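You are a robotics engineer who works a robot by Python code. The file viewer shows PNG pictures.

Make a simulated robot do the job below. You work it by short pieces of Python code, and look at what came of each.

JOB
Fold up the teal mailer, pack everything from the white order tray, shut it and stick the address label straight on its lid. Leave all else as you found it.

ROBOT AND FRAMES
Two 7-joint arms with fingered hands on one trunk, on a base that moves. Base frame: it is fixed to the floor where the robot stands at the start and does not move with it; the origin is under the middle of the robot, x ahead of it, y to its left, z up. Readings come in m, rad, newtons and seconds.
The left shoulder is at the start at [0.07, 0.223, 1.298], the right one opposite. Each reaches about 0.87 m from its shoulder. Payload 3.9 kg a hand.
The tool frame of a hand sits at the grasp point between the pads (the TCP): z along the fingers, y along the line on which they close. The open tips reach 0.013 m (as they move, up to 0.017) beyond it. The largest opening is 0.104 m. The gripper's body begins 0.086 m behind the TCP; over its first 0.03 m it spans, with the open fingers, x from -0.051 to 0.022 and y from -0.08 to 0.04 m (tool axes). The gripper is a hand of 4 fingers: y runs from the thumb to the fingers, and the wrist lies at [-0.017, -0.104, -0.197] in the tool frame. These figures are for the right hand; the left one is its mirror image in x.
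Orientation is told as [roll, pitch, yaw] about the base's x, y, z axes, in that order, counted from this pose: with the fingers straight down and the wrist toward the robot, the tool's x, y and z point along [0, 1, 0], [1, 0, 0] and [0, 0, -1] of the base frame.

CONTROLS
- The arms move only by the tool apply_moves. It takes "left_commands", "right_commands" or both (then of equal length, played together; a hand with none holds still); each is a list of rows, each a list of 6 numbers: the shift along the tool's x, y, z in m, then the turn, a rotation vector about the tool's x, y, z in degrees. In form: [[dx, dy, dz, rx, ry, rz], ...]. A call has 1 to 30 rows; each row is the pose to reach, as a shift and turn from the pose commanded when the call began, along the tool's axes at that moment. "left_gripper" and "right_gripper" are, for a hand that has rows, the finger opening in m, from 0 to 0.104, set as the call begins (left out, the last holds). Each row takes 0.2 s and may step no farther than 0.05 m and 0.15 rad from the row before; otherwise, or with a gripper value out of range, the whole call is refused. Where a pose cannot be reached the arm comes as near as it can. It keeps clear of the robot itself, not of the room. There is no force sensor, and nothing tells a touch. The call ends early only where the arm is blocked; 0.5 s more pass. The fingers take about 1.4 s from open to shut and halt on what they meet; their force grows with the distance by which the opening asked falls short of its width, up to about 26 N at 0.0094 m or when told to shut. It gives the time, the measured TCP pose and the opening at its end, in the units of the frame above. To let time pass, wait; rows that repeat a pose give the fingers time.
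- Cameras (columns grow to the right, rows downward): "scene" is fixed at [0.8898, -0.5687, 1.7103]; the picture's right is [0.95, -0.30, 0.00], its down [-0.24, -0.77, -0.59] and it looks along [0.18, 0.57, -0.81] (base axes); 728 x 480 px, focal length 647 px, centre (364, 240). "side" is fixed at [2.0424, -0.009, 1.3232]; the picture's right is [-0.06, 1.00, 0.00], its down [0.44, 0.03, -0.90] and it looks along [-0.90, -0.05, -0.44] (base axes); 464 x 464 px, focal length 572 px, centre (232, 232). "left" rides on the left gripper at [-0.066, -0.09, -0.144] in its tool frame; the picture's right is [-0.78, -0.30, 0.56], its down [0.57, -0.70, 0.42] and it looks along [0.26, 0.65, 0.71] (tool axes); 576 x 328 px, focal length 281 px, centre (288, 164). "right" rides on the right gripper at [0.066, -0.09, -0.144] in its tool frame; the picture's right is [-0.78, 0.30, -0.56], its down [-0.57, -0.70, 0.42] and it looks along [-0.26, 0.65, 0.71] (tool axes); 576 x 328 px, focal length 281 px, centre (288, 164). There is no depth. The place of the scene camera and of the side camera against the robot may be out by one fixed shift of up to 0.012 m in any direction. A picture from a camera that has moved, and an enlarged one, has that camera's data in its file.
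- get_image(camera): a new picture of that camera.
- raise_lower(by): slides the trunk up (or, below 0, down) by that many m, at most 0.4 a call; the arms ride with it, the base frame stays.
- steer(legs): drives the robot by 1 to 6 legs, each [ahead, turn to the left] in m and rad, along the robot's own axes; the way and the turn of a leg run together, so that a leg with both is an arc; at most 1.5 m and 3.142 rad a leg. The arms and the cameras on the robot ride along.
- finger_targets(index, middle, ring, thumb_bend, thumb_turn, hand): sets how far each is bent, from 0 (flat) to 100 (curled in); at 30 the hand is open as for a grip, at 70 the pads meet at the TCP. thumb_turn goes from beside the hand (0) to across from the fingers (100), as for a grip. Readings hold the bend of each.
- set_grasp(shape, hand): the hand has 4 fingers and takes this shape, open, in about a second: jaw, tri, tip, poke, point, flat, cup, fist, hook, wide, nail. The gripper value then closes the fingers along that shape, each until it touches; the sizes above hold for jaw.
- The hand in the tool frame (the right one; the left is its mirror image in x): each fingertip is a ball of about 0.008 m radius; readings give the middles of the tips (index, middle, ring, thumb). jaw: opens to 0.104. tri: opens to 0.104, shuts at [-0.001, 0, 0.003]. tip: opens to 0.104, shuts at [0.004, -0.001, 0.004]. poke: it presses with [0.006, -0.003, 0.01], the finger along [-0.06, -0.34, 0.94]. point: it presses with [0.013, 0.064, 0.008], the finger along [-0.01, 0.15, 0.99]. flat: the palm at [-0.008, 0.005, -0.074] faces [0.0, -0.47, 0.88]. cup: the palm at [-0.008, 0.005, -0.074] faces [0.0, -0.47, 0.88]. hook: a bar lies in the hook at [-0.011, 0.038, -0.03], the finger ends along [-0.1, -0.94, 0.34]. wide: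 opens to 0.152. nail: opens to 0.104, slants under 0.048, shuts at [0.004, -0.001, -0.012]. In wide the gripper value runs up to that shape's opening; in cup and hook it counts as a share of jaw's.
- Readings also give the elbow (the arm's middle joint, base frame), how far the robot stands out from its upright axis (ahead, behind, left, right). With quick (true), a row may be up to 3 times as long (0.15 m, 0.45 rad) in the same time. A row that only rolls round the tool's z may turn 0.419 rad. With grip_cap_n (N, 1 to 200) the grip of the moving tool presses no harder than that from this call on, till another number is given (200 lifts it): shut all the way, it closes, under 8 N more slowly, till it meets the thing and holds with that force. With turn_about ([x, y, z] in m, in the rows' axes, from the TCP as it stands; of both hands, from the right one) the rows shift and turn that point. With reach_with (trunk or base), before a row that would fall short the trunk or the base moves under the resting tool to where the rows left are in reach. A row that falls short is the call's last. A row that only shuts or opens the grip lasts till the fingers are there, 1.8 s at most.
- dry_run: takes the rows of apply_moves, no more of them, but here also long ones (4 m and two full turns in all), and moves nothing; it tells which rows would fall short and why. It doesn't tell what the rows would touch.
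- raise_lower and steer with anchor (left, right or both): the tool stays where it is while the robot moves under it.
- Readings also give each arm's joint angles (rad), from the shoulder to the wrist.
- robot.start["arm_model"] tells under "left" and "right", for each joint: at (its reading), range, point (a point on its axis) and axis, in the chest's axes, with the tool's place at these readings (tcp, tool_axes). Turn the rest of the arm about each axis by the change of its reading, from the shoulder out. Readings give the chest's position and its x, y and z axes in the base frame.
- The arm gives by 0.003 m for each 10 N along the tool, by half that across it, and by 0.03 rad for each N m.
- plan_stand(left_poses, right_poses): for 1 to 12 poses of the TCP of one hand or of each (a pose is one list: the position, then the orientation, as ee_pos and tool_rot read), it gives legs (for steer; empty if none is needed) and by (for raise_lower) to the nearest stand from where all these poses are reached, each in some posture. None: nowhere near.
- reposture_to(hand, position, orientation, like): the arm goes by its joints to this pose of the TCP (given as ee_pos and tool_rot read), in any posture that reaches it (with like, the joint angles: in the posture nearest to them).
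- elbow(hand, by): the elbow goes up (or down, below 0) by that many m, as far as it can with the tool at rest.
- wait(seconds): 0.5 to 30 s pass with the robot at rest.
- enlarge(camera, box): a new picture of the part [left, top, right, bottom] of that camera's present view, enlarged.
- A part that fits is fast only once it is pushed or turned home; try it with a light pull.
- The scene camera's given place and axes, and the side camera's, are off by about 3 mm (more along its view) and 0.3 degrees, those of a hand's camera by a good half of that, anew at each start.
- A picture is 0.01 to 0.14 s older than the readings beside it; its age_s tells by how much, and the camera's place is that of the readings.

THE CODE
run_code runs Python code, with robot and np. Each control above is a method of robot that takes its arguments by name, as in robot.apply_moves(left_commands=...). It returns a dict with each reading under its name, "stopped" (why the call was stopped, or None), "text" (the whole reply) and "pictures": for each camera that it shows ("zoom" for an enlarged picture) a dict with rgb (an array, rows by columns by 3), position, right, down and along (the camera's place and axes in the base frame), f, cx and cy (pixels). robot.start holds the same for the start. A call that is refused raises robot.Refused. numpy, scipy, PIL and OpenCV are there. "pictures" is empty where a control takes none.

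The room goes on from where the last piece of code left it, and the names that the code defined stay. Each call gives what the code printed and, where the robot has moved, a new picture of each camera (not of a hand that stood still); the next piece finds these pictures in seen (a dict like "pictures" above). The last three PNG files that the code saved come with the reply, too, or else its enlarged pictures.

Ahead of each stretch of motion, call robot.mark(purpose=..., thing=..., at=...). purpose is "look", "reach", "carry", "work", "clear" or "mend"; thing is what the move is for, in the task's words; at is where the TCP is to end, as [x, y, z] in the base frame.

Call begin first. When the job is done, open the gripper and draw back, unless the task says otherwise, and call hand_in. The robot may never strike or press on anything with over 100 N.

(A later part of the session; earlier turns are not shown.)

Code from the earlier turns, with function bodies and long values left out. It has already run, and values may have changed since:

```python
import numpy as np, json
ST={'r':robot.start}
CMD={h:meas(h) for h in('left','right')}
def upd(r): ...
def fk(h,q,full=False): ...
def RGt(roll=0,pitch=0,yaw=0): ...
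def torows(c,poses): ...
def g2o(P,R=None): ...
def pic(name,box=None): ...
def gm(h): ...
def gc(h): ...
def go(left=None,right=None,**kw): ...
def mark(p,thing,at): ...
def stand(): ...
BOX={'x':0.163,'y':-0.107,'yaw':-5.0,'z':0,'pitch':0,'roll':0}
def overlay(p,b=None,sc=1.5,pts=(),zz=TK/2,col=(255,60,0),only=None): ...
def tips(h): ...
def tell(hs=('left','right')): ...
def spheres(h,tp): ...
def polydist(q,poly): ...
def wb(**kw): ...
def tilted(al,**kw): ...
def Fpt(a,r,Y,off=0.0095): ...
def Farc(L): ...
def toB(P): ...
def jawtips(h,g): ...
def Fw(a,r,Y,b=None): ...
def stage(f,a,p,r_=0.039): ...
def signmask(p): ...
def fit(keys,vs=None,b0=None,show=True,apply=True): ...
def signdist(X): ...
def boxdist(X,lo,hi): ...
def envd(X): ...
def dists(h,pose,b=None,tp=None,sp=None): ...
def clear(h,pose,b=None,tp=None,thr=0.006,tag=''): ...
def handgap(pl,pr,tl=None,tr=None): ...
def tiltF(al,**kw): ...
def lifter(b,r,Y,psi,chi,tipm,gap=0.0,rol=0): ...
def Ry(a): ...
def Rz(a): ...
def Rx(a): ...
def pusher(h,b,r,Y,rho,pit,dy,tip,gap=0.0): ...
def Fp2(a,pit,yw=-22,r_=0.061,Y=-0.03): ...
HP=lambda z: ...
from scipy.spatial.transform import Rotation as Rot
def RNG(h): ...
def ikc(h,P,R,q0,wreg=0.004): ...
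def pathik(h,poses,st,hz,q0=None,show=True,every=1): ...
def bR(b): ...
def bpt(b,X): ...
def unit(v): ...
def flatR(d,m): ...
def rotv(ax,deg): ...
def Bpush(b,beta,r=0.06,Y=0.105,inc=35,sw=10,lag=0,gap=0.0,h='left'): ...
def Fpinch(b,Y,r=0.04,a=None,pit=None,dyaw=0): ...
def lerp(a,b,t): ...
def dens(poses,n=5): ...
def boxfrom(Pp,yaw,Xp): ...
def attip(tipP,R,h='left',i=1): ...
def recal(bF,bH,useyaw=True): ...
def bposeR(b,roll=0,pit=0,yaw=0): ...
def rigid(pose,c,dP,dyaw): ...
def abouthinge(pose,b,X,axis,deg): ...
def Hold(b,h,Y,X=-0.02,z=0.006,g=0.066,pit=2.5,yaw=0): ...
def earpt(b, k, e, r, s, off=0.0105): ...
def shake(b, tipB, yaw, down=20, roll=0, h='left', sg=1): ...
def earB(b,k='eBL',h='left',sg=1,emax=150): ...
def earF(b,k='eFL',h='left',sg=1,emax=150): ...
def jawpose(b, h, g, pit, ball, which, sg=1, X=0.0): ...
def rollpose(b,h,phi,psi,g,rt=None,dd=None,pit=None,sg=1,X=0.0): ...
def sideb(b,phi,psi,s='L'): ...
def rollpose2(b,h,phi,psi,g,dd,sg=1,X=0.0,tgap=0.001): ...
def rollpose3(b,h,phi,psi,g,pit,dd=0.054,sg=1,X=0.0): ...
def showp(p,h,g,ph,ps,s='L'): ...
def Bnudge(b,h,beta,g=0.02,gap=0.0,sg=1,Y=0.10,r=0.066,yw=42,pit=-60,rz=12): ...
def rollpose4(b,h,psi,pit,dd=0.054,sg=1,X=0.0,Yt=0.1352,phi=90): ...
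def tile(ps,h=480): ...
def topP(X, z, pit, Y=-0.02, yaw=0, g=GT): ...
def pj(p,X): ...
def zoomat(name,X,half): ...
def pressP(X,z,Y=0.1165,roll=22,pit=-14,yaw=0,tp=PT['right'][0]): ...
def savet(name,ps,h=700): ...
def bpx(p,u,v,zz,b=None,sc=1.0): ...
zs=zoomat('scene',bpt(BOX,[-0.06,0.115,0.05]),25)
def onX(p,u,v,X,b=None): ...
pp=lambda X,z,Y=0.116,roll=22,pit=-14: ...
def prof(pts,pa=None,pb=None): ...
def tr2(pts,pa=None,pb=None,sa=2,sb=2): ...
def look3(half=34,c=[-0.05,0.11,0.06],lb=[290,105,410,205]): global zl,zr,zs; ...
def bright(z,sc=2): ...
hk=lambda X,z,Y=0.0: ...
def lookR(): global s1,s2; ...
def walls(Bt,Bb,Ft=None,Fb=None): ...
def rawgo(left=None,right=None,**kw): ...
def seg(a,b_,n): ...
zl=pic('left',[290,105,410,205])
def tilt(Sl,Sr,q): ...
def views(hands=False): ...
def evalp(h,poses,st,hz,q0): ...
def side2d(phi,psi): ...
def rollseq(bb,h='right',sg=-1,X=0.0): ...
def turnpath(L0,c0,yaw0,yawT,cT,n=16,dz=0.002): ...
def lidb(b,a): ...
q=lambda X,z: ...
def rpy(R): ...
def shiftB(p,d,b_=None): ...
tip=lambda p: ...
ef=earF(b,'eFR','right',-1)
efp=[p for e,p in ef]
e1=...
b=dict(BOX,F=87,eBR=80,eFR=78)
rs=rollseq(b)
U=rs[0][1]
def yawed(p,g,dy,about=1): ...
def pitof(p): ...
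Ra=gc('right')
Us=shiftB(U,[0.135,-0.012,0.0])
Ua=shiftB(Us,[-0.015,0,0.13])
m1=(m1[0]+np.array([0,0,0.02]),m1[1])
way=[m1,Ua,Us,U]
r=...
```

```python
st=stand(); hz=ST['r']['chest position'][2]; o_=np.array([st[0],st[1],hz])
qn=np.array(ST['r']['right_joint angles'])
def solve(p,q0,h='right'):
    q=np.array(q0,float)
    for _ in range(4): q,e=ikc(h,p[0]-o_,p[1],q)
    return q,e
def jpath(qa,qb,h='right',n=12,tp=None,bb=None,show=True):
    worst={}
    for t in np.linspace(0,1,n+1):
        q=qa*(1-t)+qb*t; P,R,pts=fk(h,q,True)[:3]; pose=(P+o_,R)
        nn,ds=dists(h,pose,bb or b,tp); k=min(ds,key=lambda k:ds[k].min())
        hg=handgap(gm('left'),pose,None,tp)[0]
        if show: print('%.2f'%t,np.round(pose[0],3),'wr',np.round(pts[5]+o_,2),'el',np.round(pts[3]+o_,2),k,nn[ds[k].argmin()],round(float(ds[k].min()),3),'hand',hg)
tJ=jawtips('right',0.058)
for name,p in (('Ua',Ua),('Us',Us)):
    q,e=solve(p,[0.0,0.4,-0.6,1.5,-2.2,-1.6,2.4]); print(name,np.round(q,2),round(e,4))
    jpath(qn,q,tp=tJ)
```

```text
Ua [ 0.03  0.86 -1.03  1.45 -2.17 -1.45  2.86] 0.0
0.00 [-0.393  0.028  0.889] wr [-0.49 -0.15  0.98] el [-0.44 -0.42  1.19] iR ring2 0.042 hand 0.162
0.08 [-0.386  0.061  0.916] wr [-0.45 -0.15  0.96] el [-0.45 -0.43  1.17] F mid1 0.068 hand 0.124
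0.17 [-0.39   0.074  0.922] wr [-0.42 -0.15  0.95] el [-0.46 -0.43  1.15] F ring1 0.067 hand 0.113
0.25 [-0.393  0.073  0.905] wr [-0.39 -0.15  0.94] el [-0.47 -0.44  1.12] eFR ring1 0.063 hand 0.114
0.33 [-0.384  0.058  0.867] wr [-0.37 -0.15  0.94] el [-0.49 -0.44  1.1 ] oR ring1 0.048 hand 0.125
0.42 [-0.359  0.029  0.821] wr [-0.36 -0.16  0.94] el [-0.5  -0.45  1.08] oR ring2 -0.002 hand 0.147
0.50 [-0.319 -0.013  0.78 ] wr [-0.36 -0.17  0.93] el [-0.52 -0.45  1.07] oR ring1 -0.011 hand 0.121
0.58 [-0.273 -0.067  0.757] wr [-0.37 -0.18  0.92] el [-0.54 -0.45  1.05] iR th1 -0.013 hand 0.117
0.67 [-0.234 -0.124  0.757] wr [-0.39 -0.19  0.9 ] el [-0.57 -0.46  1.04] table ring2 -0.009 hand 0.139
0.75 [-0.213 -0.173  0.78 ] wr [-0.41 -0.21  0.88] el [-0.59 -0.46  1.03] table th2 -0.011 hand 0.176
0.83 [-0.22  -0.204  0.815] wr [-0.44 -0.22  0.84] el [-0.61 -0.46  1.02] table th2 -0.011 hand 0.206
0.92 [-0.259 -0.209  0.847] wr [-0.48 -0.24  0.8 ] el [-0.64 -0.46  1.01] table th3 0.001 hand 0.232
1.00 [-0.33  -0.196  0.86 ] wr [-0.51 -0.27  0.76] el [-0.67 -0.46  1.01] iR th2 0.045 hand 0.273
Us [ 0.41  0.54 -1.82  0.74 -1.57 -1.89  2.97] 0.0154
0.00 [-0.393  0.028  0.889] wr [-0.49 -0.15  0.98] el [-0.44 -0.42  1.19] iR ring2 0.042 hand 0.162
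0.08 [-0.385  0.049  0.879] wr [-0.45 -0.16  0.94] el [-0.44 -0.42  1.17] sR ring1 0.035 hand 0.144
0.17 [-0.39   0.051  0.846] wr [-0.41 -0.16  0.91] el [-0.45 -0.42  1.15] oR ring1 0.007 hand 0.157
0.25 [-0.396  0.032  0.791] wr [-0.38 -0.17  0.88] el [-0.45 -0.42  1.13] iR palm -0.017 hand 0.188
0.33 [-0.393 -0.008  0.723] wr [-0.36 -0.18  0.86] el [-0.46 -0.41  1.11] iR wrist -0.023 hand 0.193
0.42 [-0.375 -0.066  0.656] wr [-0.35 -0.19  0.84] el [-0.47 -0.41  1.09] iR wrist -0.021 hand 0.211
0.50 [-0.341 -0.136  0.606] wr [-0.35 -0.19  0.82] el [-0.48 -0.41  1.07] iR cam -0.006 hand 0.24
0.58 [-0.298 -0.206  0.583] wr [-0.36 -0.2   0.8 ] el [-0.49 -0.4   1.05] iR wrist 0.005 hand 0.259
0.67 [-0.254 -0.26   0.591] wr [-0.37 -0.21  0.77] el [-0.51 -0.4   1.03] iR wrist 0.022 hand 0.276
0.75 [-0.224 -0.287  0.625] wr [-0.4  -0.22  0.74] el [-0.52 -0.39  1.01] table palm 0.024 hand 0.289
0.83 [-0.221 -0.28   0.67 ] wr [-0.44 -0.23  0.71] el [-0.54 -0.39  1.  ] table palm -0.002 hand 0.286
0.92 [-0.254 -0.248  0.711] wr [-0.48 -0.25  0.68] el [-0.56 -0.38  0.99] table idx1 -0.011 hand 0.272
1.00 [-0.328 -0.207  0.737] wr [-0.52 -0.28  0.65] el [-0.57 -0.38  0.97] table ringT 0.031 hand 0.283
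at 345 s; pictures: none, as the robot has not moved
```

```python
def jscore(qa,qb,h='right',n=14,tp=None):
    m=9;zs=[];Ps=[];hg=9;wx=9
    sp=spheres(h,tp)
    for t in np.linspace(0,1,n+1):
        q=qa*(1-t)+qb*t; P,R,pts=fk(h,q,True)[:3]; pose=(P+o_,R)
        nn,ds=dists(h,pose,b,tp,sp); 
        if t>0: m=min(m,min(float(d.min()) for d in ds.values()))
        Ps.append(pose[0]); wx=min(wx,(pts[5]+o_)[0])
        hg=min(hg,handgap(gm('left'),pose,None,tp)[0]) if int(round(t*n))%3==0 else hg
    Ps=np.array(Ps); u=unit(Ps[-1]-Ps[0]); dv=Ps-Ps[0]; dev=np.linalg.norm(dv-np.outer(dv@u,u),axis=1).max()
    return round(m,3),'sink %.3f'%(min(Ps[0,2],Ps[-1,2])-Ps[:,2].min()),'dev %.2f'%dev,'len %.2f'%np.linalg.norm(np.diff(Ps,axis=0),axis=1).sum(),'hg',hg,'wx %.2f'%wx
res=[]
for z in (0.93,0.98):
  for pit in (-60,-72):
    for hd in (20,38):
      for (x,y) in ((-0.35,-0.17),(-0.37,-0.12)):
        p=(np.array([x,y,z]),RGt(0,pit,hd))
        q,e=solve(p,[0.1,0.85,-0.9,2.1,-1.9,-0.7,2.4])
        print(z,pit,hd,x,y,np.round(q,2),'%.3f'%e,jscore(qn,q,tp=tJ))
```

```text
0.93 -60 20 -0.35 -0.17 [-0.16  1.24 -0.88  2.14 -1.73 -0.88  2.46] 0.000 (0.029, 'sink 0.032', 'dev 0.08', 'len 0.44', 'hg', 0.124, 'wx -0.55')
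0.93 -60 20 -0.37 -0.12 [-0.18  1.07 -0.94  2.16 -1.75 -0.86  2.27] 0.000 (0.037, 'sink 0.024', 'dev 0.09', 'len 0.42', 'hg', 0.132, 'wx -0.57')
0.93 -60 38 -0.35 -0.17 [ 0.16  1.46 -1.08  2.07 -1.96 -0.85  2.93] 0.000 (0.006, 'sink 0.021', 'dev 0.07', 'len 0.42', 'hg', 0.117, 'wx -0.52')
0.93 -60 38 -0.37 -0.12 [ 0.11  1.33 -1.08  2.13 -1.92 -0.79  2.73] 0.000 (0.026, 'sink 0.015', 'dev 0.08', 'len 0.38', 'hg', 0.119, 'wx -0.54')
0.93 -72 20 -0.35 -0.17 [-0.08  1.16 -0.98  1.99 -1.92 -1.09  2.59] 0.000 (0.003, 'sink 0.062', 'dev 0.10', 'len 0.49', 'hg', 0.124, 'wx -0.55')
0.93 -72 20 -0.37 -0.12 [-0.08  1.02 -1.03  2.01 -1.95 -1.07  2.45] 0.000 (0.006, 'sink 0.056', 'dev 0.08', 'len 0.47', 'hg', 0.131, 'wx -0.57')
0.93 -72 38 -0.35 -0.17 [ 0.26  1.35 -1.24  1.93 -2.04 -1.12  2.95] 0.000 (0.001, 'sink 0.065', 'dev 0.12', 'len 0.50', 'hg', 0.122, 'wx -0.51')
0.93 -72 38 -0.37 -0.12 [ 0.17  1.23 -1.18  1.98 -2.06 -1.03  2.81] 0.000 (0.009, 'sink 0.050', 'dev 0.10', 'len 0.45', 'hg', 0.121, 'wx -0.53')
0.98 -60 20 -0.35 -0.17 [-0.23  1.32 -0.77  2.29 -1.62 -0.85  2.38] 0.000 (0.028, 'sink 0.000', 'dev 0.10', 'len 0.44', 'hg', 0.126, 'wx -0.55')
0.98 -60 20 -0.37 -0.12 [-0.23  1.12 -0.86  2.31 -1.64 -0.81  2.15] 0.000 (0.063, 'sink 0.000', 'dev 0.12', 'len 0.42', 'hg', 0.136, 'wx -0.57')
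0.98 -60 38 -0.35 -0.17 [ 0.1   1.59 -0.95  2.21 -1.88 -0.81  2.92] 0.000 (0.001, 'sink 0.000', 'dev 0.09', 'len 0.43', 'hg', 0.117, 'wx -0.52')
0.98 -60 38 -0.37 -0.12 [ 0.04  1.43 -0.95  2.27 -1.82 -0.73  2.69] 0.000 (0.033, 'sink 0.000', 'dev 0.10', 'len 0.38', 'hg', 0.121, 'wx -0.54')
0.98 -72 20 -0.35 -0.17 [-0.13  1.25 -0.88  2.15 -1.84 -1.04  2.53] 0.000 (0.01, 'sink 0.023', 'dev 0.09', 'len 0.49', 'hg', 0.126, 'wx -0.55')
0.98 -72 20 -0.37 -0.12 [-0.13  1.09 -0.95  2.18 -1.88 -1.    2.36] 0.000 (0.04, 'sink 0.013', 'dev 0.10', 'len 0.46', 'hg', 0.134, 'wx -0.57')
0.98 -72 38 -0.35 -0.17 [ 0.16  1.46 -1.07  2.09 -2.   -1.04  2.95] 0.000 (-0.001, 'sink 0.020', 'dev 0.11', 'len 0.49', 'hg', 0.119, 'wx -0.51')
0.98 -72 38 -0.37 -0.12 [ 0.12  1.33 -1.07  2.14 -1.99 -0.96  2.78] 0.000 (0.009, 'sink 0.009', 'dev 0.08', 'len 0.44', 'hg', 0.122, 'wx -0.53')
at 345 s; pictures: none, as the robot has not moved
```

```python
tO=jawtips('right',0.104)
pS=(np.array([-0.375,-0.11,0.965]),RGt(0,-58,22))
qS,e=solve(pS,[0.1,0.85,-0.9,2.1,-1.9,-0.7,2.4]); print(np.round(qS,2),e,jscore(qn,qS,tp=tO))
jpath(qn,qS,tp=tO,n=8)
Us=shiftB(U,[0.125,-0.014,0.0]); Ua=shiftB(Us,[-0.005,0,0.125]); Ua=(Ua[0],bposeR(b,0,-78,90))
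way=[Ua,Us,U]
for p in dens([pS]+way,3): print(np.round(toB(p[0]),3),end=' '); clear('right',p,b,tp=tJ,thr=0.025)
o=pathik('right',dens([pS]+way,3)[1:]+dens([p for k,p,g in rs],2)[1:],st,hz,q0=qS,every=3)
```

```text
[-0.21  1.1  -0.89  2.29 -1.64 -0.78  2.15] 1.505513995817449e-06 (0.059, 'sink 0.000', 'dev 0.12', 'len 0.41', 'hg', 0.128, 'wx -0.57')
0.00 [-0.393  0.028  0.889] wr [-0.49 -0.15  0.98] el [-0.44 -0.42  1.19] iR ringT 0.035 hand 0.149
0.12 [-0.412  0.07   0.944] wr [-0.47 -0.14  0.96] el [-0.46 -0.44  1.15] F ring1 0.093 hand 0.121
0.25 [-0.44   0.082  0.974] wr [-0.45 -0.14  0.96] el [-0.49 -0.45  1.12] F ring1 0.129 hand 0.133
0.38 [-0.461  0.076  0.971] wr [-0.44 -0.15  0.97] el [-0.52 -0.47  1.09] dR wrist 0.139 hand 0.152
0.50 [-0.458  0.059  0.944] wr [-0.44 -0.16  0.99] el [-0.56 -0.48  1.07] F ring1 0.138 hand 0.157
0.62 [-0.431  0.028  0.914] wr [-0.46 -0.18  1.  ] el [-0.6  -0.49  1.06] F ring2 0.108 hand 0.152
0.75 [-0.393 -0.019  0.903] wr [-0.49 -0.19  1.01] el [-0.64 -0.5   1.05] iR thT 0.077 hand 0.158
0.88 [-0.367 -0.071  0.922] wr [-0.53 -0.2   1.  ] el [-0.68 -0.5   1.06] dR ringT 0.067 hand 0.183
1.00 [-0.375 -0.11   0.965] wr [-0.57 -0.21  0.98] el [-0.72 -0.51  1.06] dR ringT 0.077 hand 0.234
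[ 0.024 -0.284  0.164]  right 
[ 0.056 -0.279  0.127]  right 
[ 0.088 -0.274  0.091]  right 
[ 0.12  -0.269  0.054]  right 
[ 0.122 -0.269  0.012]  right 
[ 0.123 -0.269 -0.029]  right 
[ 0.125 -0.269 -0.071]  right 
[ 0.083 -0.265 -0.071]  right iR/idx1:21 iR/idx2:17 iR/idx3:18 iR/mid2:24
[ 0.042 -0.26  -0.071]  right iR/idx1:15 iR/idx2:15 iR/idx3:17 iR/mid1:8 iR/mid2:8 iR/mid3:13 iR/ring1:18 iR/ring2:15 iR/ring3:17
[ 0.    -0.255 -0.071]  right iR/idx1:15 iR/idx2:15 iR/idx3:17 iR/mid1:7 iR/mid2:7 iR/mid3:13 iR/ring1:12 iR/ring2:12 iR/ring3:15
r 0 [-0.36  -0.139  0.928] e 0.0000 q [-0.11  1.13 -0.98  2.09 -1.82 -0.95  2.43] mg 0.42(4) elb [-0.7  -0.51  1.07] wr [-0.56 -0.23  0.92]
r 3 [-0.331 -0.199  0.813] e 0.0000 q [ 0.07  0.84 -1.12  1.35 -2.11 -1.43  2.87] mg 0.14(7) elb [-0.66 -0.46  1.  ] wr [-0.53 -0.28  0.74]
r 6 [-0.338 -0.161  0.73 ] e 0.0030 q [ 0.4   0.41 -1.82  0.65 -1.58 -1.91  2.97] mg 0.03(7) elb [-0.58 -0.34  0.96] wr [-0.53 -0.24  0.64]
r 9 [-0.355 -0.078  0.743] e 0.0000 q [ 0.36  0.31 -1.69  0.7  -1.74 -1.84  2.82] mg 0.16(6) elb [-0.59 -0.31  0.95] wr [-0.54 -0.16  0.65]
r 12 [-0.353 -0.078  0.79 ] e 0.0000 q [ 0.35  0.49 -1.59  1.04 -1.85 -1.74  2.67] mg 0.26(6) elb [-0.59 -0.36  0.96] wr [-0.54 -0.16  0.69]
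r 15 [-0.332 -0.071  0.837] e 0.0000 q [ 0.36  0.59 -1.5   1.26 -1.89 -1.62  2.58] mg 0.39(6) elb [-0.58 -0.39  0.98] wr [-0.52 -0.15  0.74]
r 18 [-0.294 -0.059  0.871] e 0.0000 q [ 0.4   0.61 -1.43  1.33 -1.87 -1.51  2.56] mg 0.44(7) elb [-0.57 -0.39  0.98] wr [-0.48 -0.14  0.77]
r 21 [-0.237 -0.04   0.893] e 0.0000 q [ 0.46  0.7  -1.35  1.56 -1.6  -1.15  2.38] mg 0.63(7) elb [-0.55 -0.41  1.01] wr [-0.44 -0.12  0.86]
r 24 [-0.21  -0.032  0.869] e 0.0000 q [ 0.58  0.76 -1.32  1.85 -0.64 -0.9   1.71] mg 0.67(4) elb [-0.53 -0.42  1.03] wr [-0.39 -0.11  0.97]
r 27 [-0.211 -0.032  0.856] e 0.0000 q [ 0.76  0.75 -1.33  1.92  0.02 -1.02  1.38] mg 0.59(4) elb [-0.48 -0.41  1.06] wr [-0.35 -0.09  1.02]
r 30 [-0.216 -0.034  0.843] e 0.0000 q [ 0.88  0.7  -1.31  1.86  0.47 -1.13  1.19] mg 0.65(4) elb [-0.46 -0.39  1.08] wr [-0.3  -0.08  1.04]
r 32 [-0.222 -0.036  0.836] e 0.0000 q [ 0.92  0.67 -1.3   1.81  0.64 -1.18  1.12] mg 0.70(4) elb [-0.45 -0.38  1.09] wr [-0.28 -0.07  1.05]
at 345 s; pictures: none, as the robot has not moved
```

```python
mark('reach','mailer side panel (R end)',U[0])
r=upd(robot.set_grasp(shape='jaw',hand='right'))
Po,Ro=g2o(*pS)
try:
    r=upd(robot.reposture_to(hand='right',position=[float(v) for v in Po],orientation=[float(v) for v in rpy(Ro)],like=[float(v) for v in qS]))
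    print(r['text'][:200])
    CMD['right']=(Po,Ro)
except robot.Refused as e: print('refused',e)
tell()
```

```text
time: 352.1
left_ee_pos: [1.2226, 0.3304, 0.8177]
left_tool_rot: [0.007, 0.026, -2.199]
left_finger_gap: 0.0651
left_shape: jaw
left_bend: [45.0, 45.0, 45.0, 45.0, 99.0]
left_fingertips: [[-0.0102, 0.
left P [-0.1229  0.0668  0.8177] rpy [  0.4   1.5 -73. ] err mm [3.4 0.  6.4] gap 0.0651 bend [45.0, 45.0, 45.0, 45.0, 99.0] q [ 0.72  0.47 -0.59  1.25  1.2  -1.19 -0.81] elb [-0.47  0.27  1.04]
right P [-0.3753 -0.1109  0.9648] rpy [ -0.3 -58.   22.1] err mm [-0.3 -0.9 -0.2] gap 0.1036 bend [30.0, 30.0, 30.0, 29.0, 98.0] q [-0.22  1.08 -0.89  2.29 -1.63 -0.77  2.13] elb [-0.73 -0.51  1.06]
t 352.1 chest z 1.2137
at 352 s; pictures: scene, right, side
```

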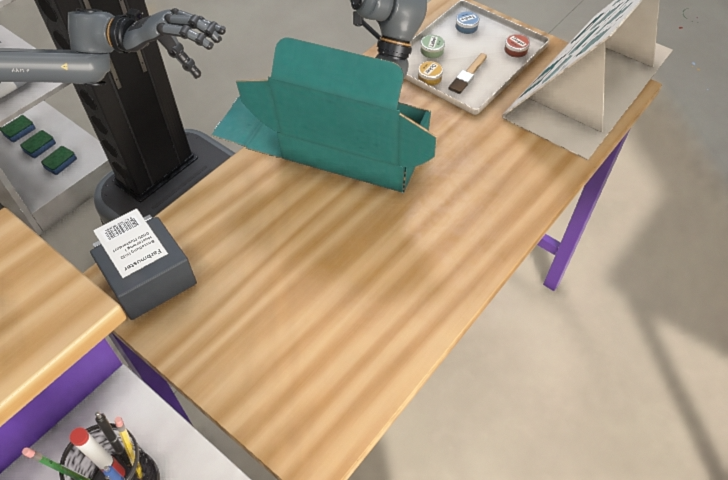

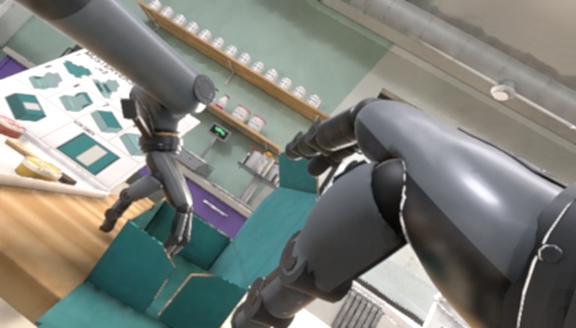

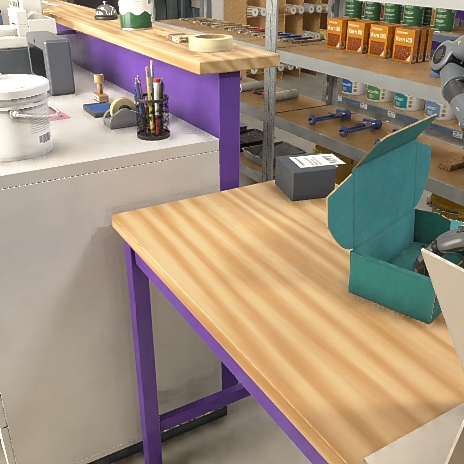

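```python
b1=fit(['x','y','yaw','B','lid'],b0=dict(BOX,eBR=80,eFR=78,F=87),show=False)
b=dict(BOX)
rs=rollseq(b); U=rs[0][1]
Us=shiftB(U,[0.125,-0.014,0.0]); Us=yawed(Us,0.058,-8); Ua=shiftB(Us,[-0.005,0,0.125]); Ua=(Ua[0],bposeR(b,0,-78,86))
way=[Ua,Us,U]
rows=dens([gc('right')]+way,2)[1:]+[p for k,p,g in rs[1:]]
r=robot.dry_run(right_commands=torows(CMD['right'],[g2o(*p) for p in rows])); print(r['text'][:500].split('\n')[0])
zr=pic('right',[60,180,280,328])
savet('a.png',[zr,overlay(zr,b,sc=1)],640)
print(ST['r']['stands out'])
```

```text
fit {'x': -0.1121, 'y': -0.0003, 'yaw': -72.0935, 'B': 86.6111, 'lid': -3.3706} cost 1540 -> 1520
every row is in reach
[0.702, 0.238, 0.391, 0.543]
at 352 s; pictures: scene, side, a.png
```

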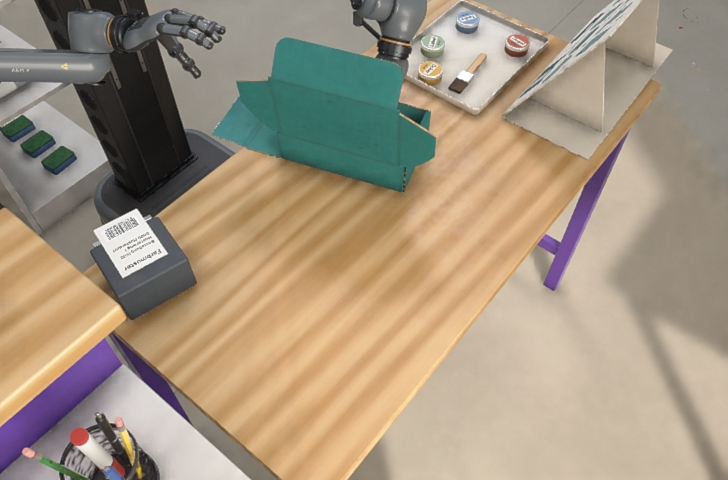

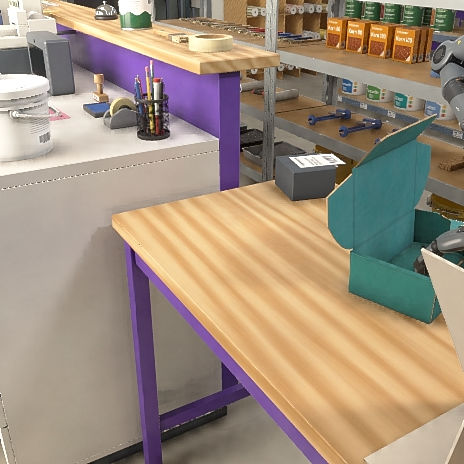

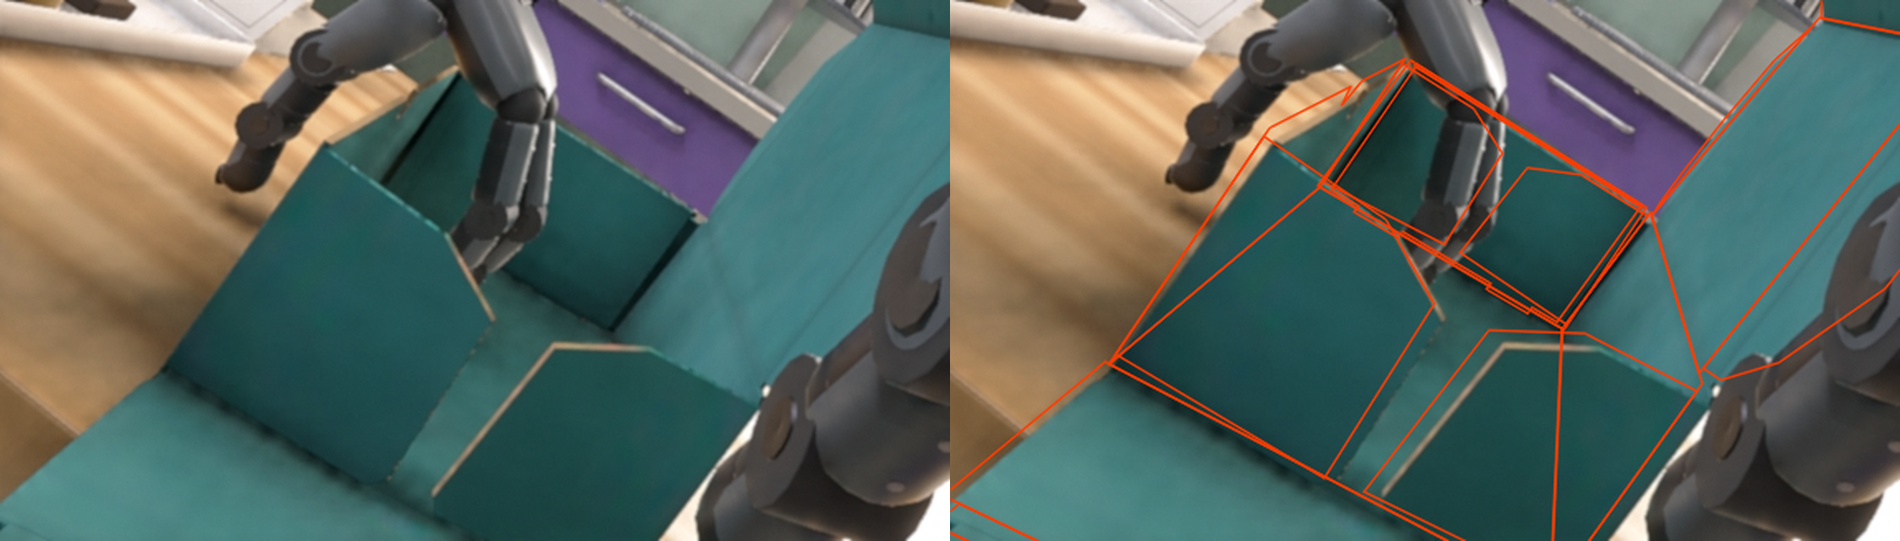

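```python
dn=lambda p,d:(p[0]-np.array([0,0,d]),p[1])
way=[Ua,dn(Us,0.005),dn(U,0.005)]
mark('reach','mailer side panel (R end)',U[0])
r=go(right=way,step=0.04,rstep=0.13,rg=0.058)
tell(['right'])
if not r.get('stopped'):
    mark('work','mailer side panel (R end)',rs[8][1][0])
    r=go(right=[p for k,p,g in rs[1:6]],step=0.03,rstep=0.12)
    if not r.get('stopped'):
        r=go(right=[p for k,p,g in rs[6:9]],step=0.025,rstep=0.11,rg=0.07)
    tell()
    bb=sideb(b,90,92,'R')
    savet('b.png',[overlay(pic('left'),bb,sc=1.6),overlay(pic('right'),bb,sc=1.6)],520)
    savet('a.png',[zoomat('scene',bpt(b,[0,-0.12,0.07]),60),zoomat('side',bpt(b,[0,-0.1,0.07]),60)],800)
```

```text
right P [-0.3534 -0.0792  0.7253] rpy [ -7.3 -88.2  24.9] err mm [ 1.6 -0.4  0.1] gap 0.0584 bend [48.0, 48.0, 48.0, 47.0, 99.0] q [ 0.23  0.19 -1.31  0.5  -2.11 -1.78  2.94] elb [-0.61 -0.28  0.93]
t 354.9 chest z 1.214
left P [-0.1231  0.0669  0.8176] rpy [  0.2   1.5 -73. ] err mm [3.3 0.1 6.3] gap 0.0653 bend [45.0, 45.0, 45.0, 45.0, 99.0] q [ 0.72  0.47 -0.59  1.24  1.2  -1.19 -0.81] elb [-0.47  0.27  1.04]
right P [-0.2106 -0.0318  0.8707] rpy [  0.2 -35.3  17.8] err mm [-0.9  0.   1.5] gap 0.0706 bend [43.0, 42.0, 43.0, 43.0, 99.0] q [ 0.38  0.65 -1.11  1.83 -0.68 -0.81  1.5 ] elb [-0.57 -0.41  0.99]
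t 359.3 chest z 1.214
at 359 s; pictures: scene, right, side, b.png, a.png
```

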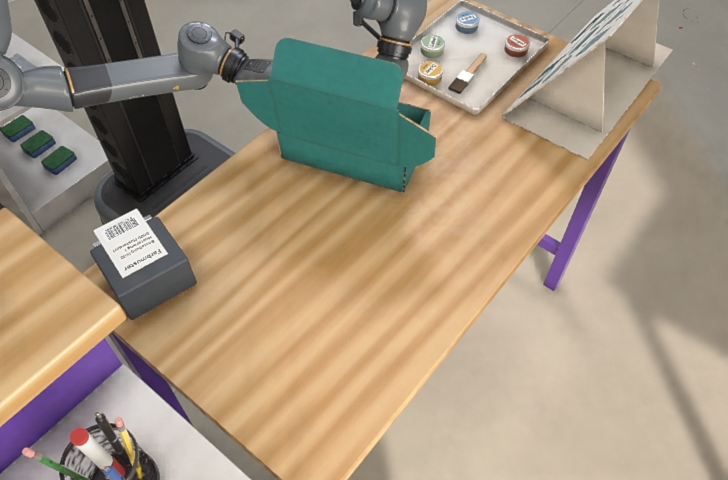

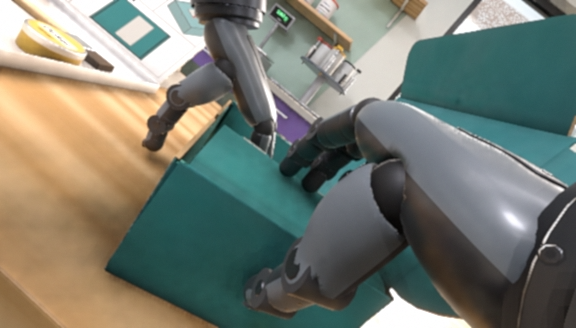

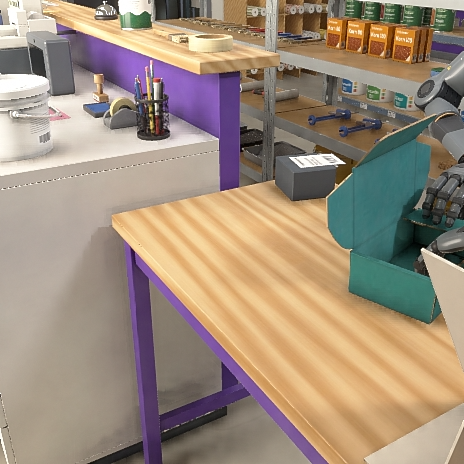

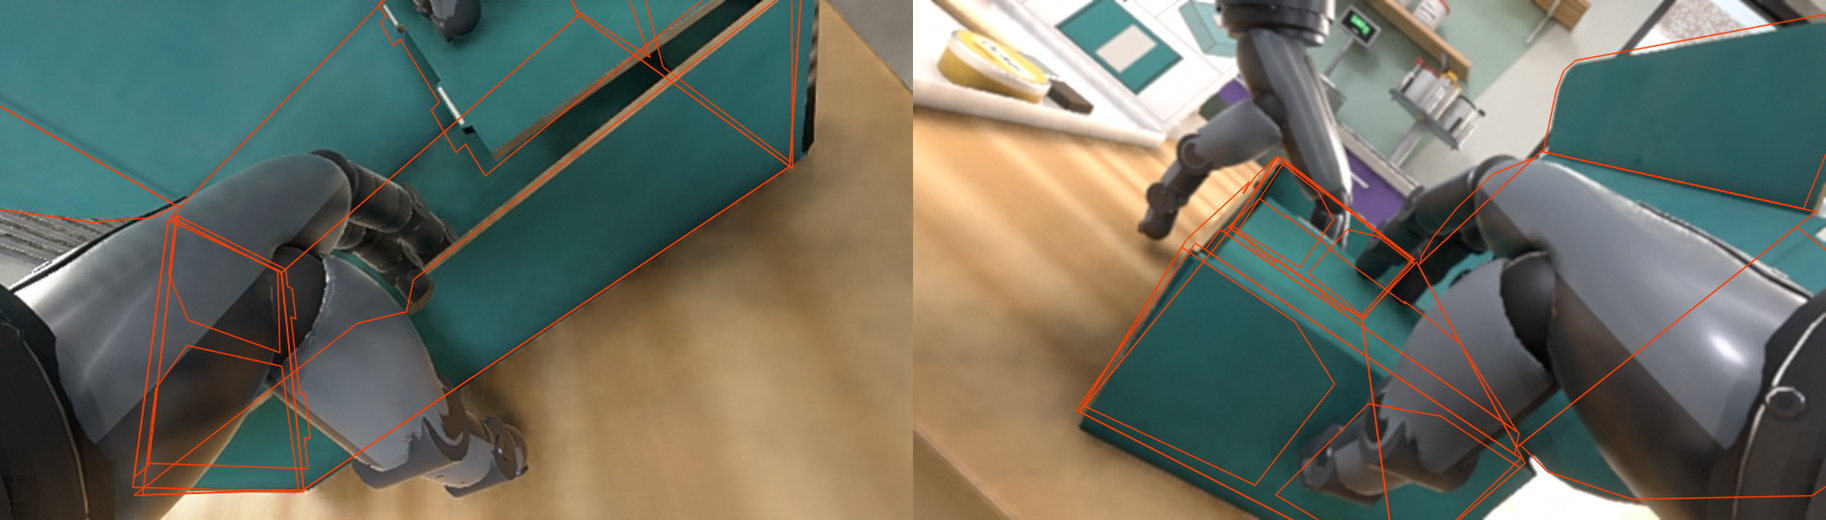

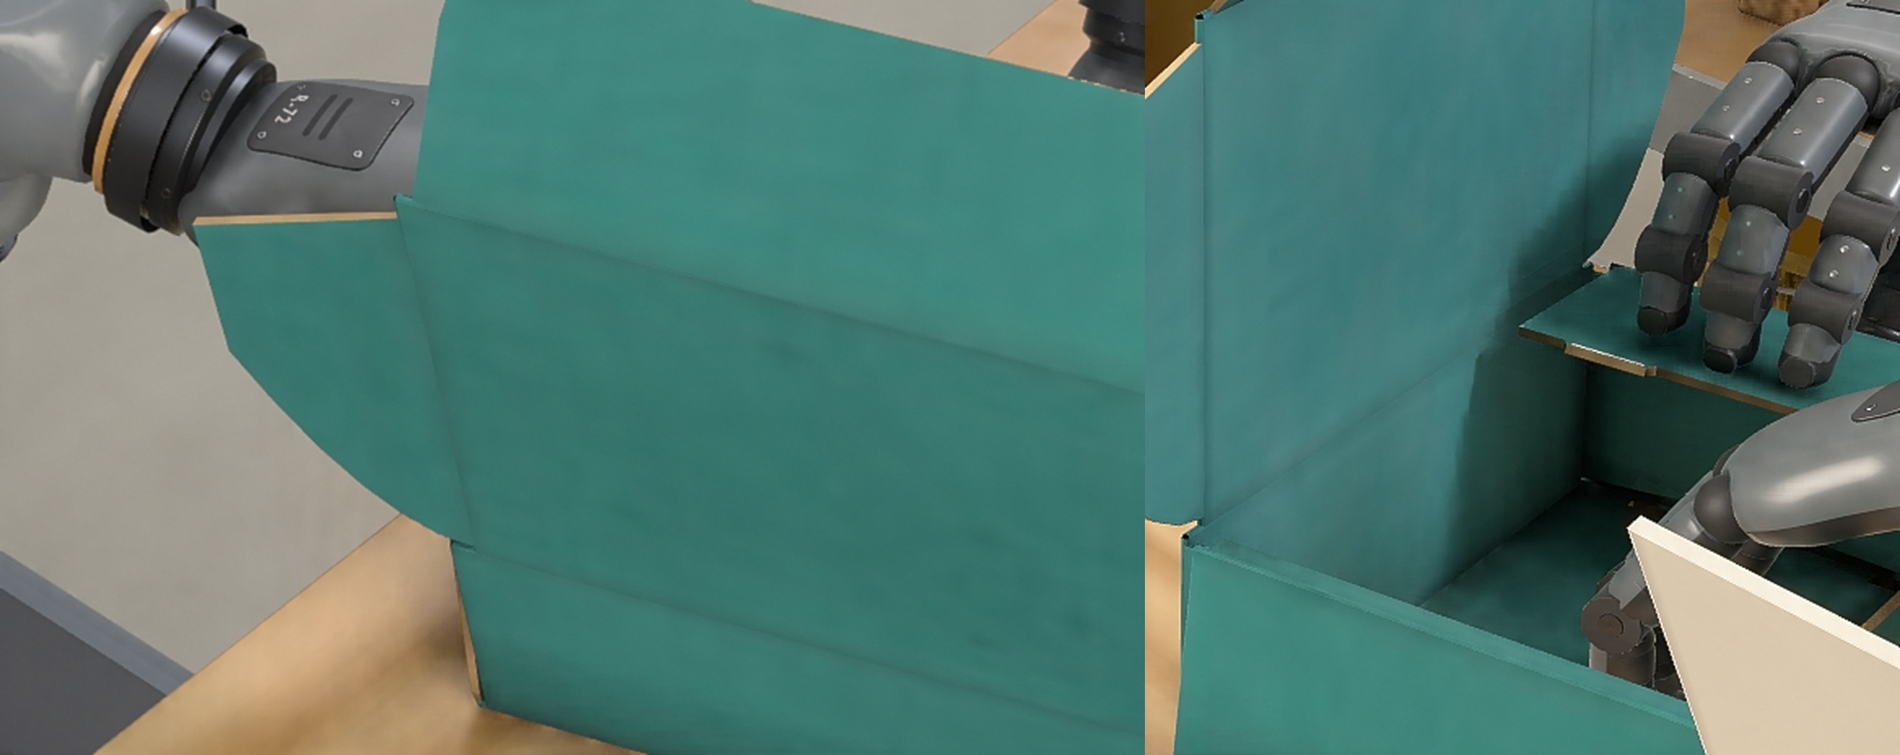

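```python
mark('work','mailer inner wall (R end)',rs[-1][1][0])
for k,p,g in rs[9:]:
    r=rawgo(right=seg(gc('right'),p,2),right_gripper=float(g))
    P,R=gm('right'); print(k,round(g,4),ST['r']['right_finger_gap'],np.round((P-gc('right')[0])*1000,1),ST['r']['right_bend'])
    if r.get('stopped') or ST['r']['right_finger_gap']>g+0.008: print('halt'); break
tell()
print(np.round([toB(t) for t in tips('right')],4))
bb=sideb(b,90,k[1],'R')
savet('b.png',[overlay(pic('left'),bb,sc=1.6),overlay(pic('right'),bb,sc=1.6)],520)
savet('a.png',[zoomat('right',bpt(b,[-0.05,-0.12,0.06]),70),zoomat('side',bpt(b,[0.02,-0.11,0.05]),45)],800)
```

```text
(90, 112) 0.0621 0.0575 [-0.8  0.6  0.6] [48.0, 47.0, 51.0, 48.0, 100.0]
(90, 132) 0.0514 0.0481 [-0.1  0.   2.7] [52.0, 51.0, 53.0, 51.0, 100.0]
(90, 150) 0.0401 0.0391 [-0.8  0.4  2.2] [56.0, 55.0, 55.0, 55.0, 100.0]
(90, 166) 0.0279 0.0272 [-2.6 -0.1  2.6] [63.0, 62.0, 58.0, 59.0, 100.0]
left P [-0.1233  0.0671  0.8174] rpy [  0.3   1.5 -72.9] err mm [3.1 0.4 6.1] gap 0.0653 bend [45.0, 44.0, 45.0, 45.0, 99.0] q [ 0.72  0.47 -0.59  1.24  1.2  -1.19 -0.81] elb [-0.47  0.27  1.04]
right P [-0.2246 -0.0359  0.8386] rpy [ 0.2 10.  17.8] err mm [-2.6 -0.1  2.6] gap 0.0272 bend [63.0, 62.0, 58.0, 59.0, 100.0] q [ 0.74  0.57 -1.1   1.79  0.53 -1.29  0.97] elb [-0.48 -0.37  1.04]
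t 363.4 chest z 1.215
[[-0.0091 -0.1001  0.0311]
 [ 0.01   -0.0989  0.0316]
 [ 0.0295 -0.0953  0.0349]
 [ 0.0003 -0.1378  0.0385]]
at 363 s; pictures: scene, right, side, b.png, a.png
```

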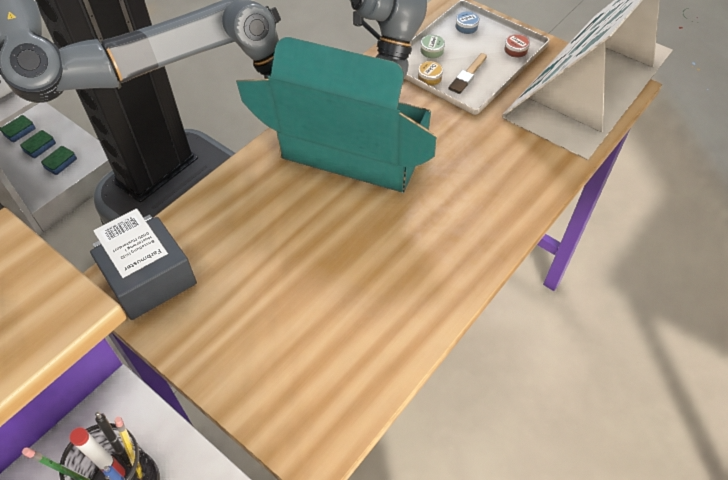

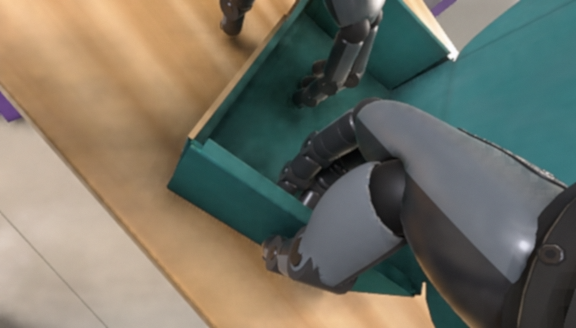

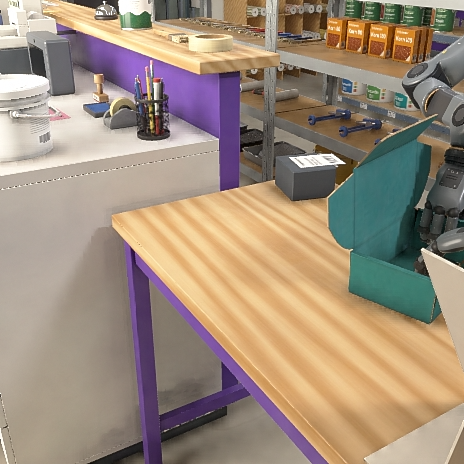

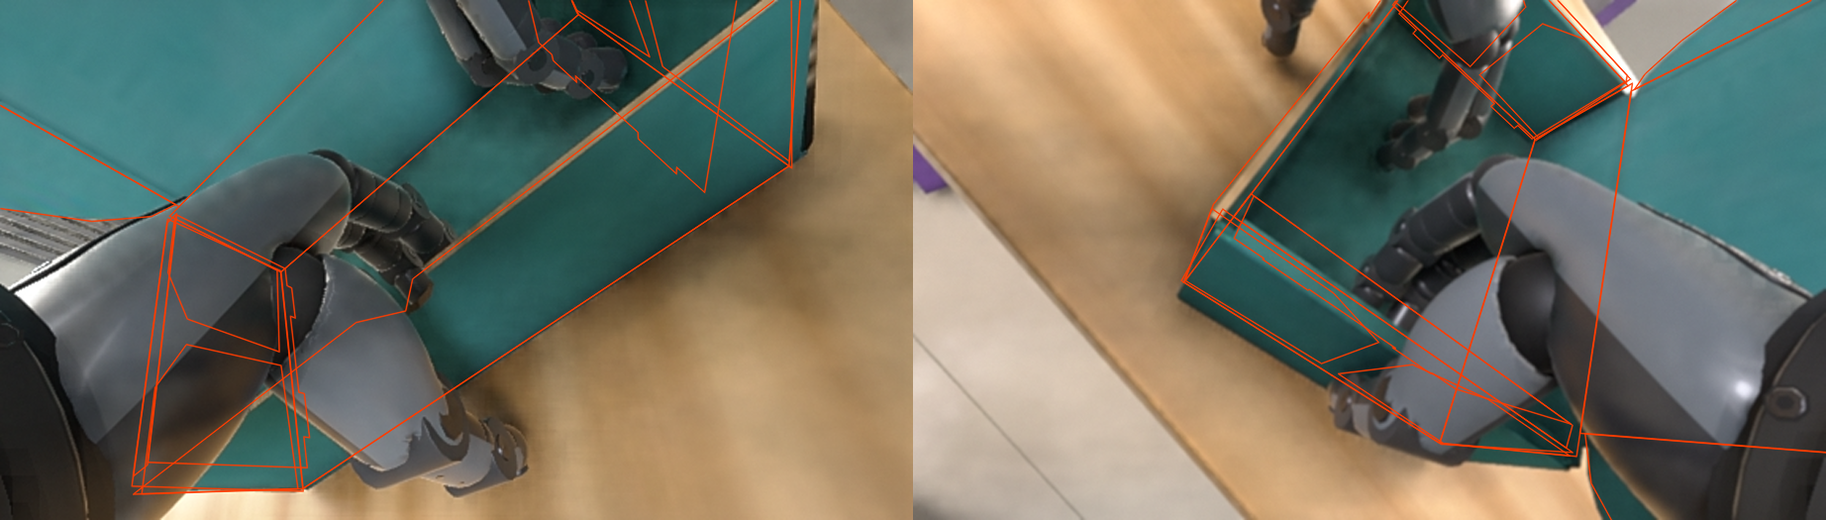

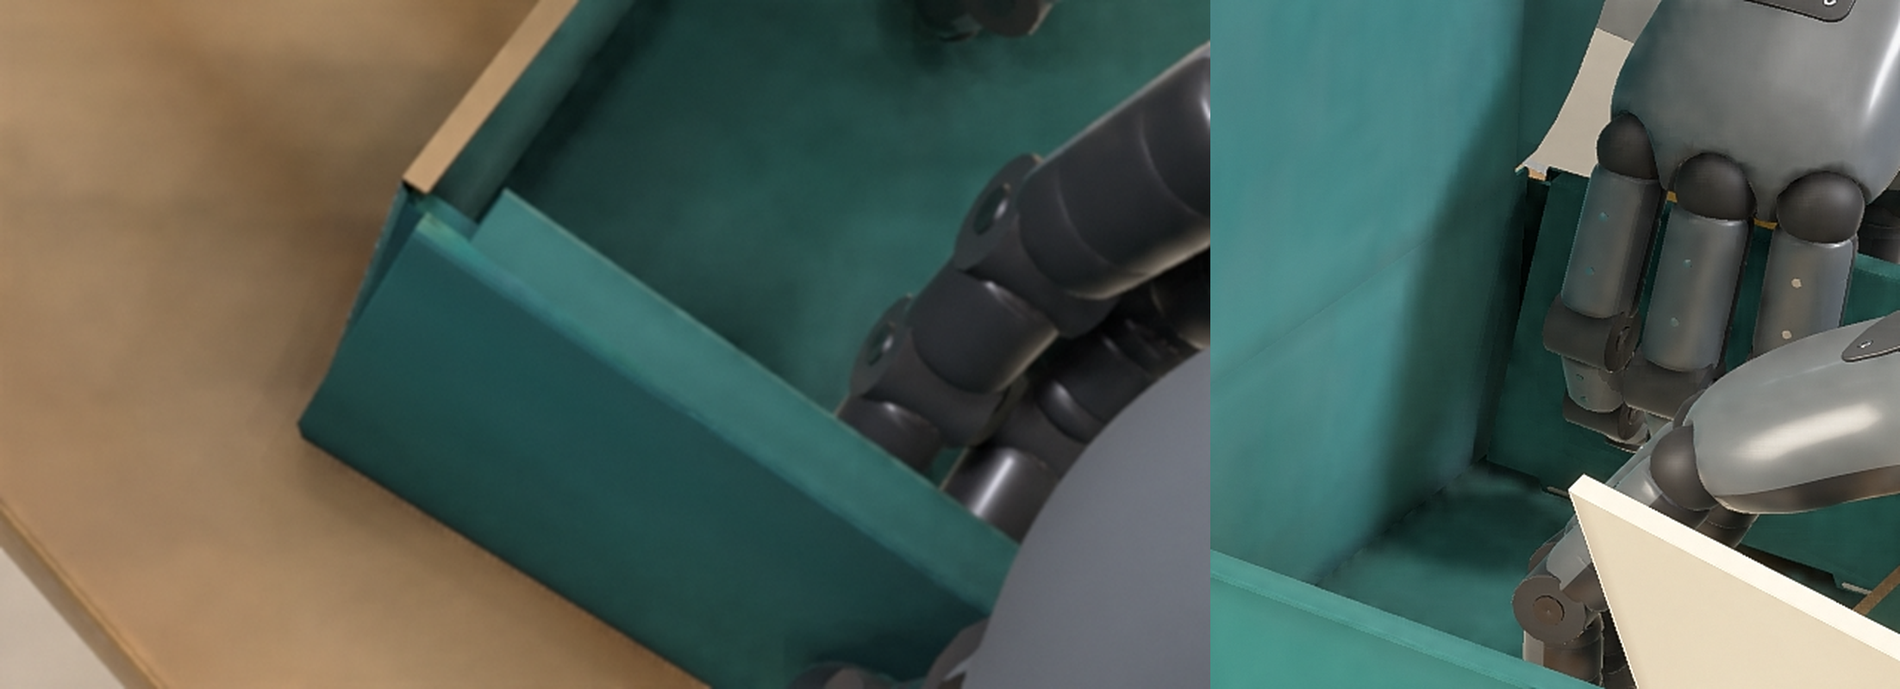

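```python
cl=lambda Y,z,pit,X=0.0:(bpt(b,[X,Y,z]),bposeR(b,0,pit,90))
print(np.round(toB(gc('right')[0]),4))
C1=cl(-0.1195,0.031,13); C2=cl(-0.1215,0.0235,16.5)
mark('work','mailer inner wall (R end)',C2[0])
r=rawgo(right=[C1,lerp(C1,C2,0.5),C2,C2],right_gripper=0.0,grip_cap_n=15)
tell()
print(np.round([toB(t) for t in tips('right')],4))
def lookRR():
    global zr,zs,zl
    zr=pic('right',[150,100,300,220]); zs=zoomat('side',bpt(b,[0.0,-0.115,0.04]),42); zl=pic('left')
    savet('a.png',[zr,zs],800)
lookRR()
```

```text
[ 0.     -0.1155  0.035 ]
left P [-0.1232  0.0658  0.8159] rpy [  0.4   1.7 -72.9] err mm [ 3.2 -1.   4.6] gap 0.0656 bend [44.0, 44.0, 45.0, 45.0, 99.0] q [ 0.72  0.47 -0.59  1.24  1.2  -1.19 -0.81] elb [-0.47  0.28  1.04]
right P [-0.2232 -0.0356  0.8351] rpy [ 0.4 15.1 17.6] err mm [ 4.5  2.1 10.6] gap 0.0257 bend [65.0, 63.0, 63.0, 61.0, 100.0] q [ 0.79  0.54 -1.1   1.73  0.65 -1.34  0.94] elb [-0.46 -0.36  1.05]
t 364.4 chest z 1.2137
[[-0.0087 -0.1018  0.0282]
 [ 0.0112 -0.0988  0.0271]
 [ 0.0304 -0.0987  0.0292]
 [ 0.0008 -0.136   0.0364]]
at 364 s; pictures: scene, right, side, a.png
```

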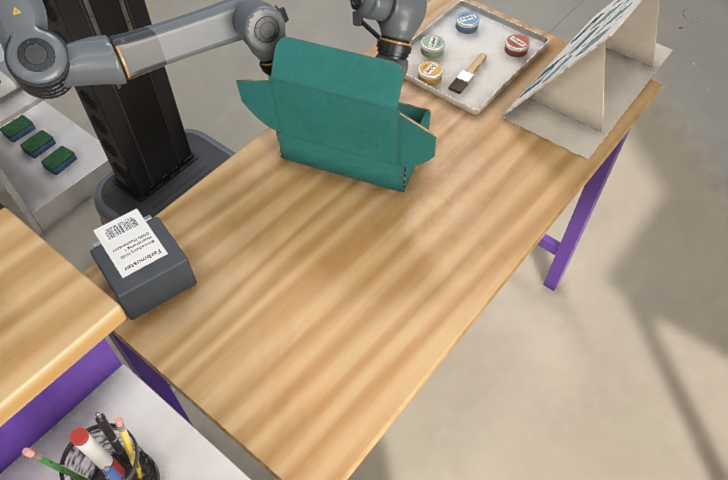

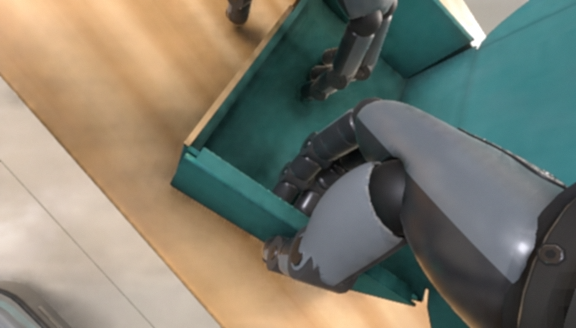

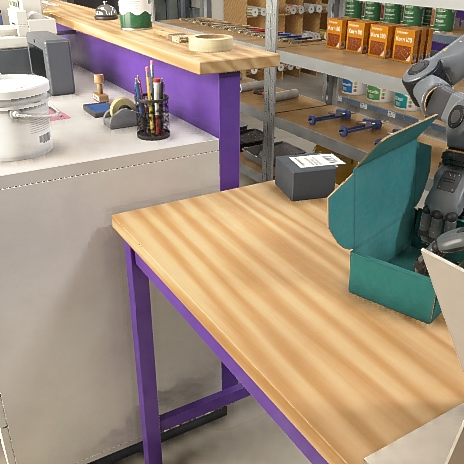

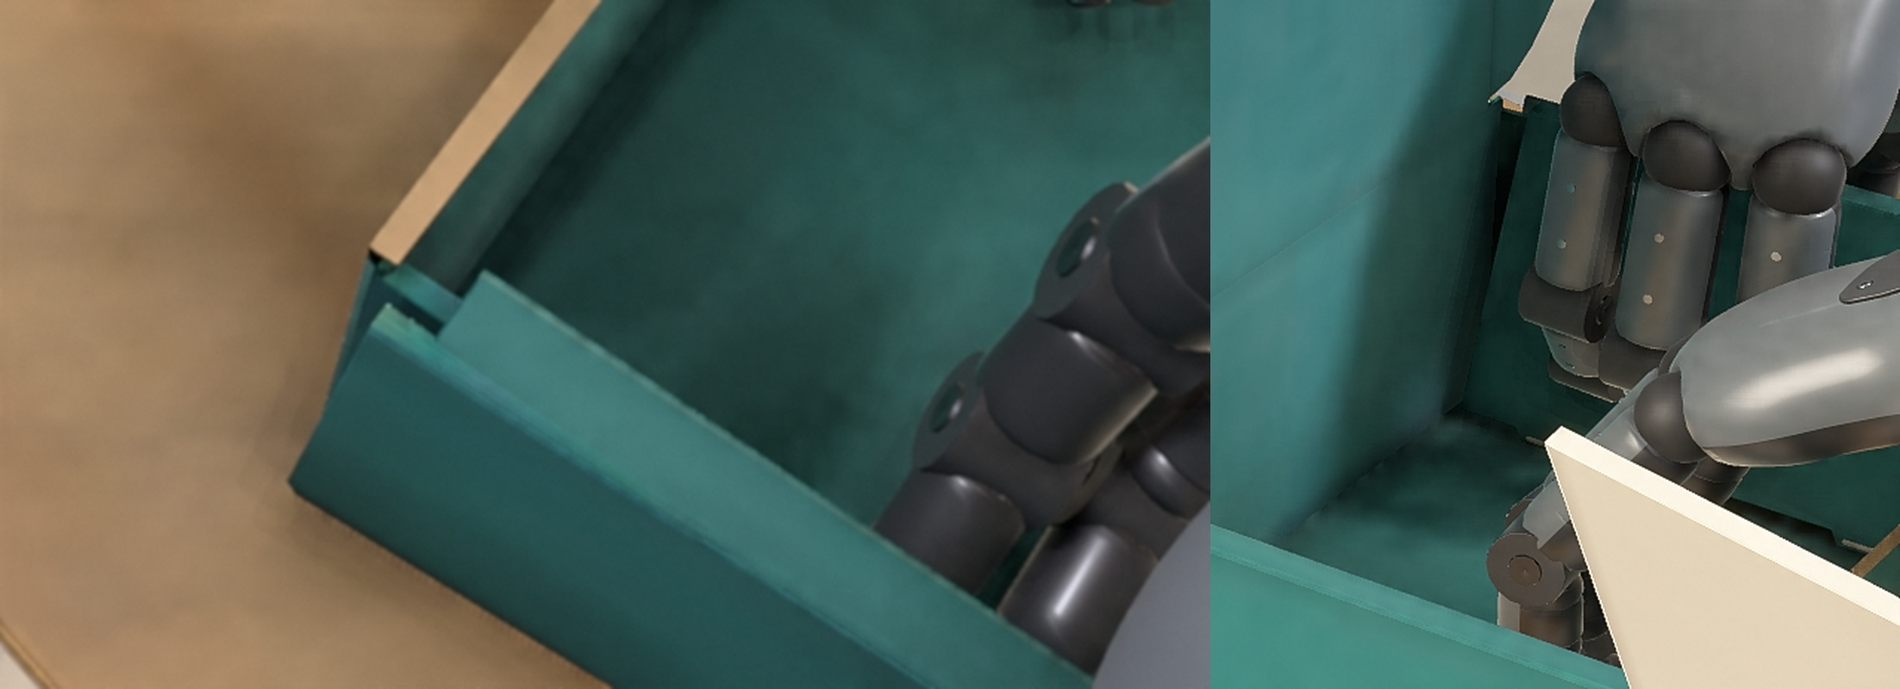

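```python
C3=cl(-0.1205,0.0315,16.0)
r=rawgo(right=[C3,C3,C3],right_gripper=0.0,grip_cap_n=200)
tell(['right'])
print(np.round([toB(t) for t in tips('right')],4))
lookRR()
```

```text
right P [-0.2286 -0.0367  0.8348] rpy [ 0.2 15.9 17.5] err mm [-1.8  0.6  2.3] gap 0.0141 bend [70.0, 69.0, 68.0, 65.0, 100.0] q [ 0.79  0.55 -1.1   1.74  0.65 -1.35  0.94] elb [-0.46 -0.35  1.05]
t 365.5 chest z 1.2136
[[-0.0091 -0.113   0.029 ]
 [ 0.0098 -0.1108  0.0283]
 [ 0.0297 -0.1103  0.0316]
 [-0.0001 -0.1337  0.0361]]
at 365 s; pictures: scene, right, side, a.png
```

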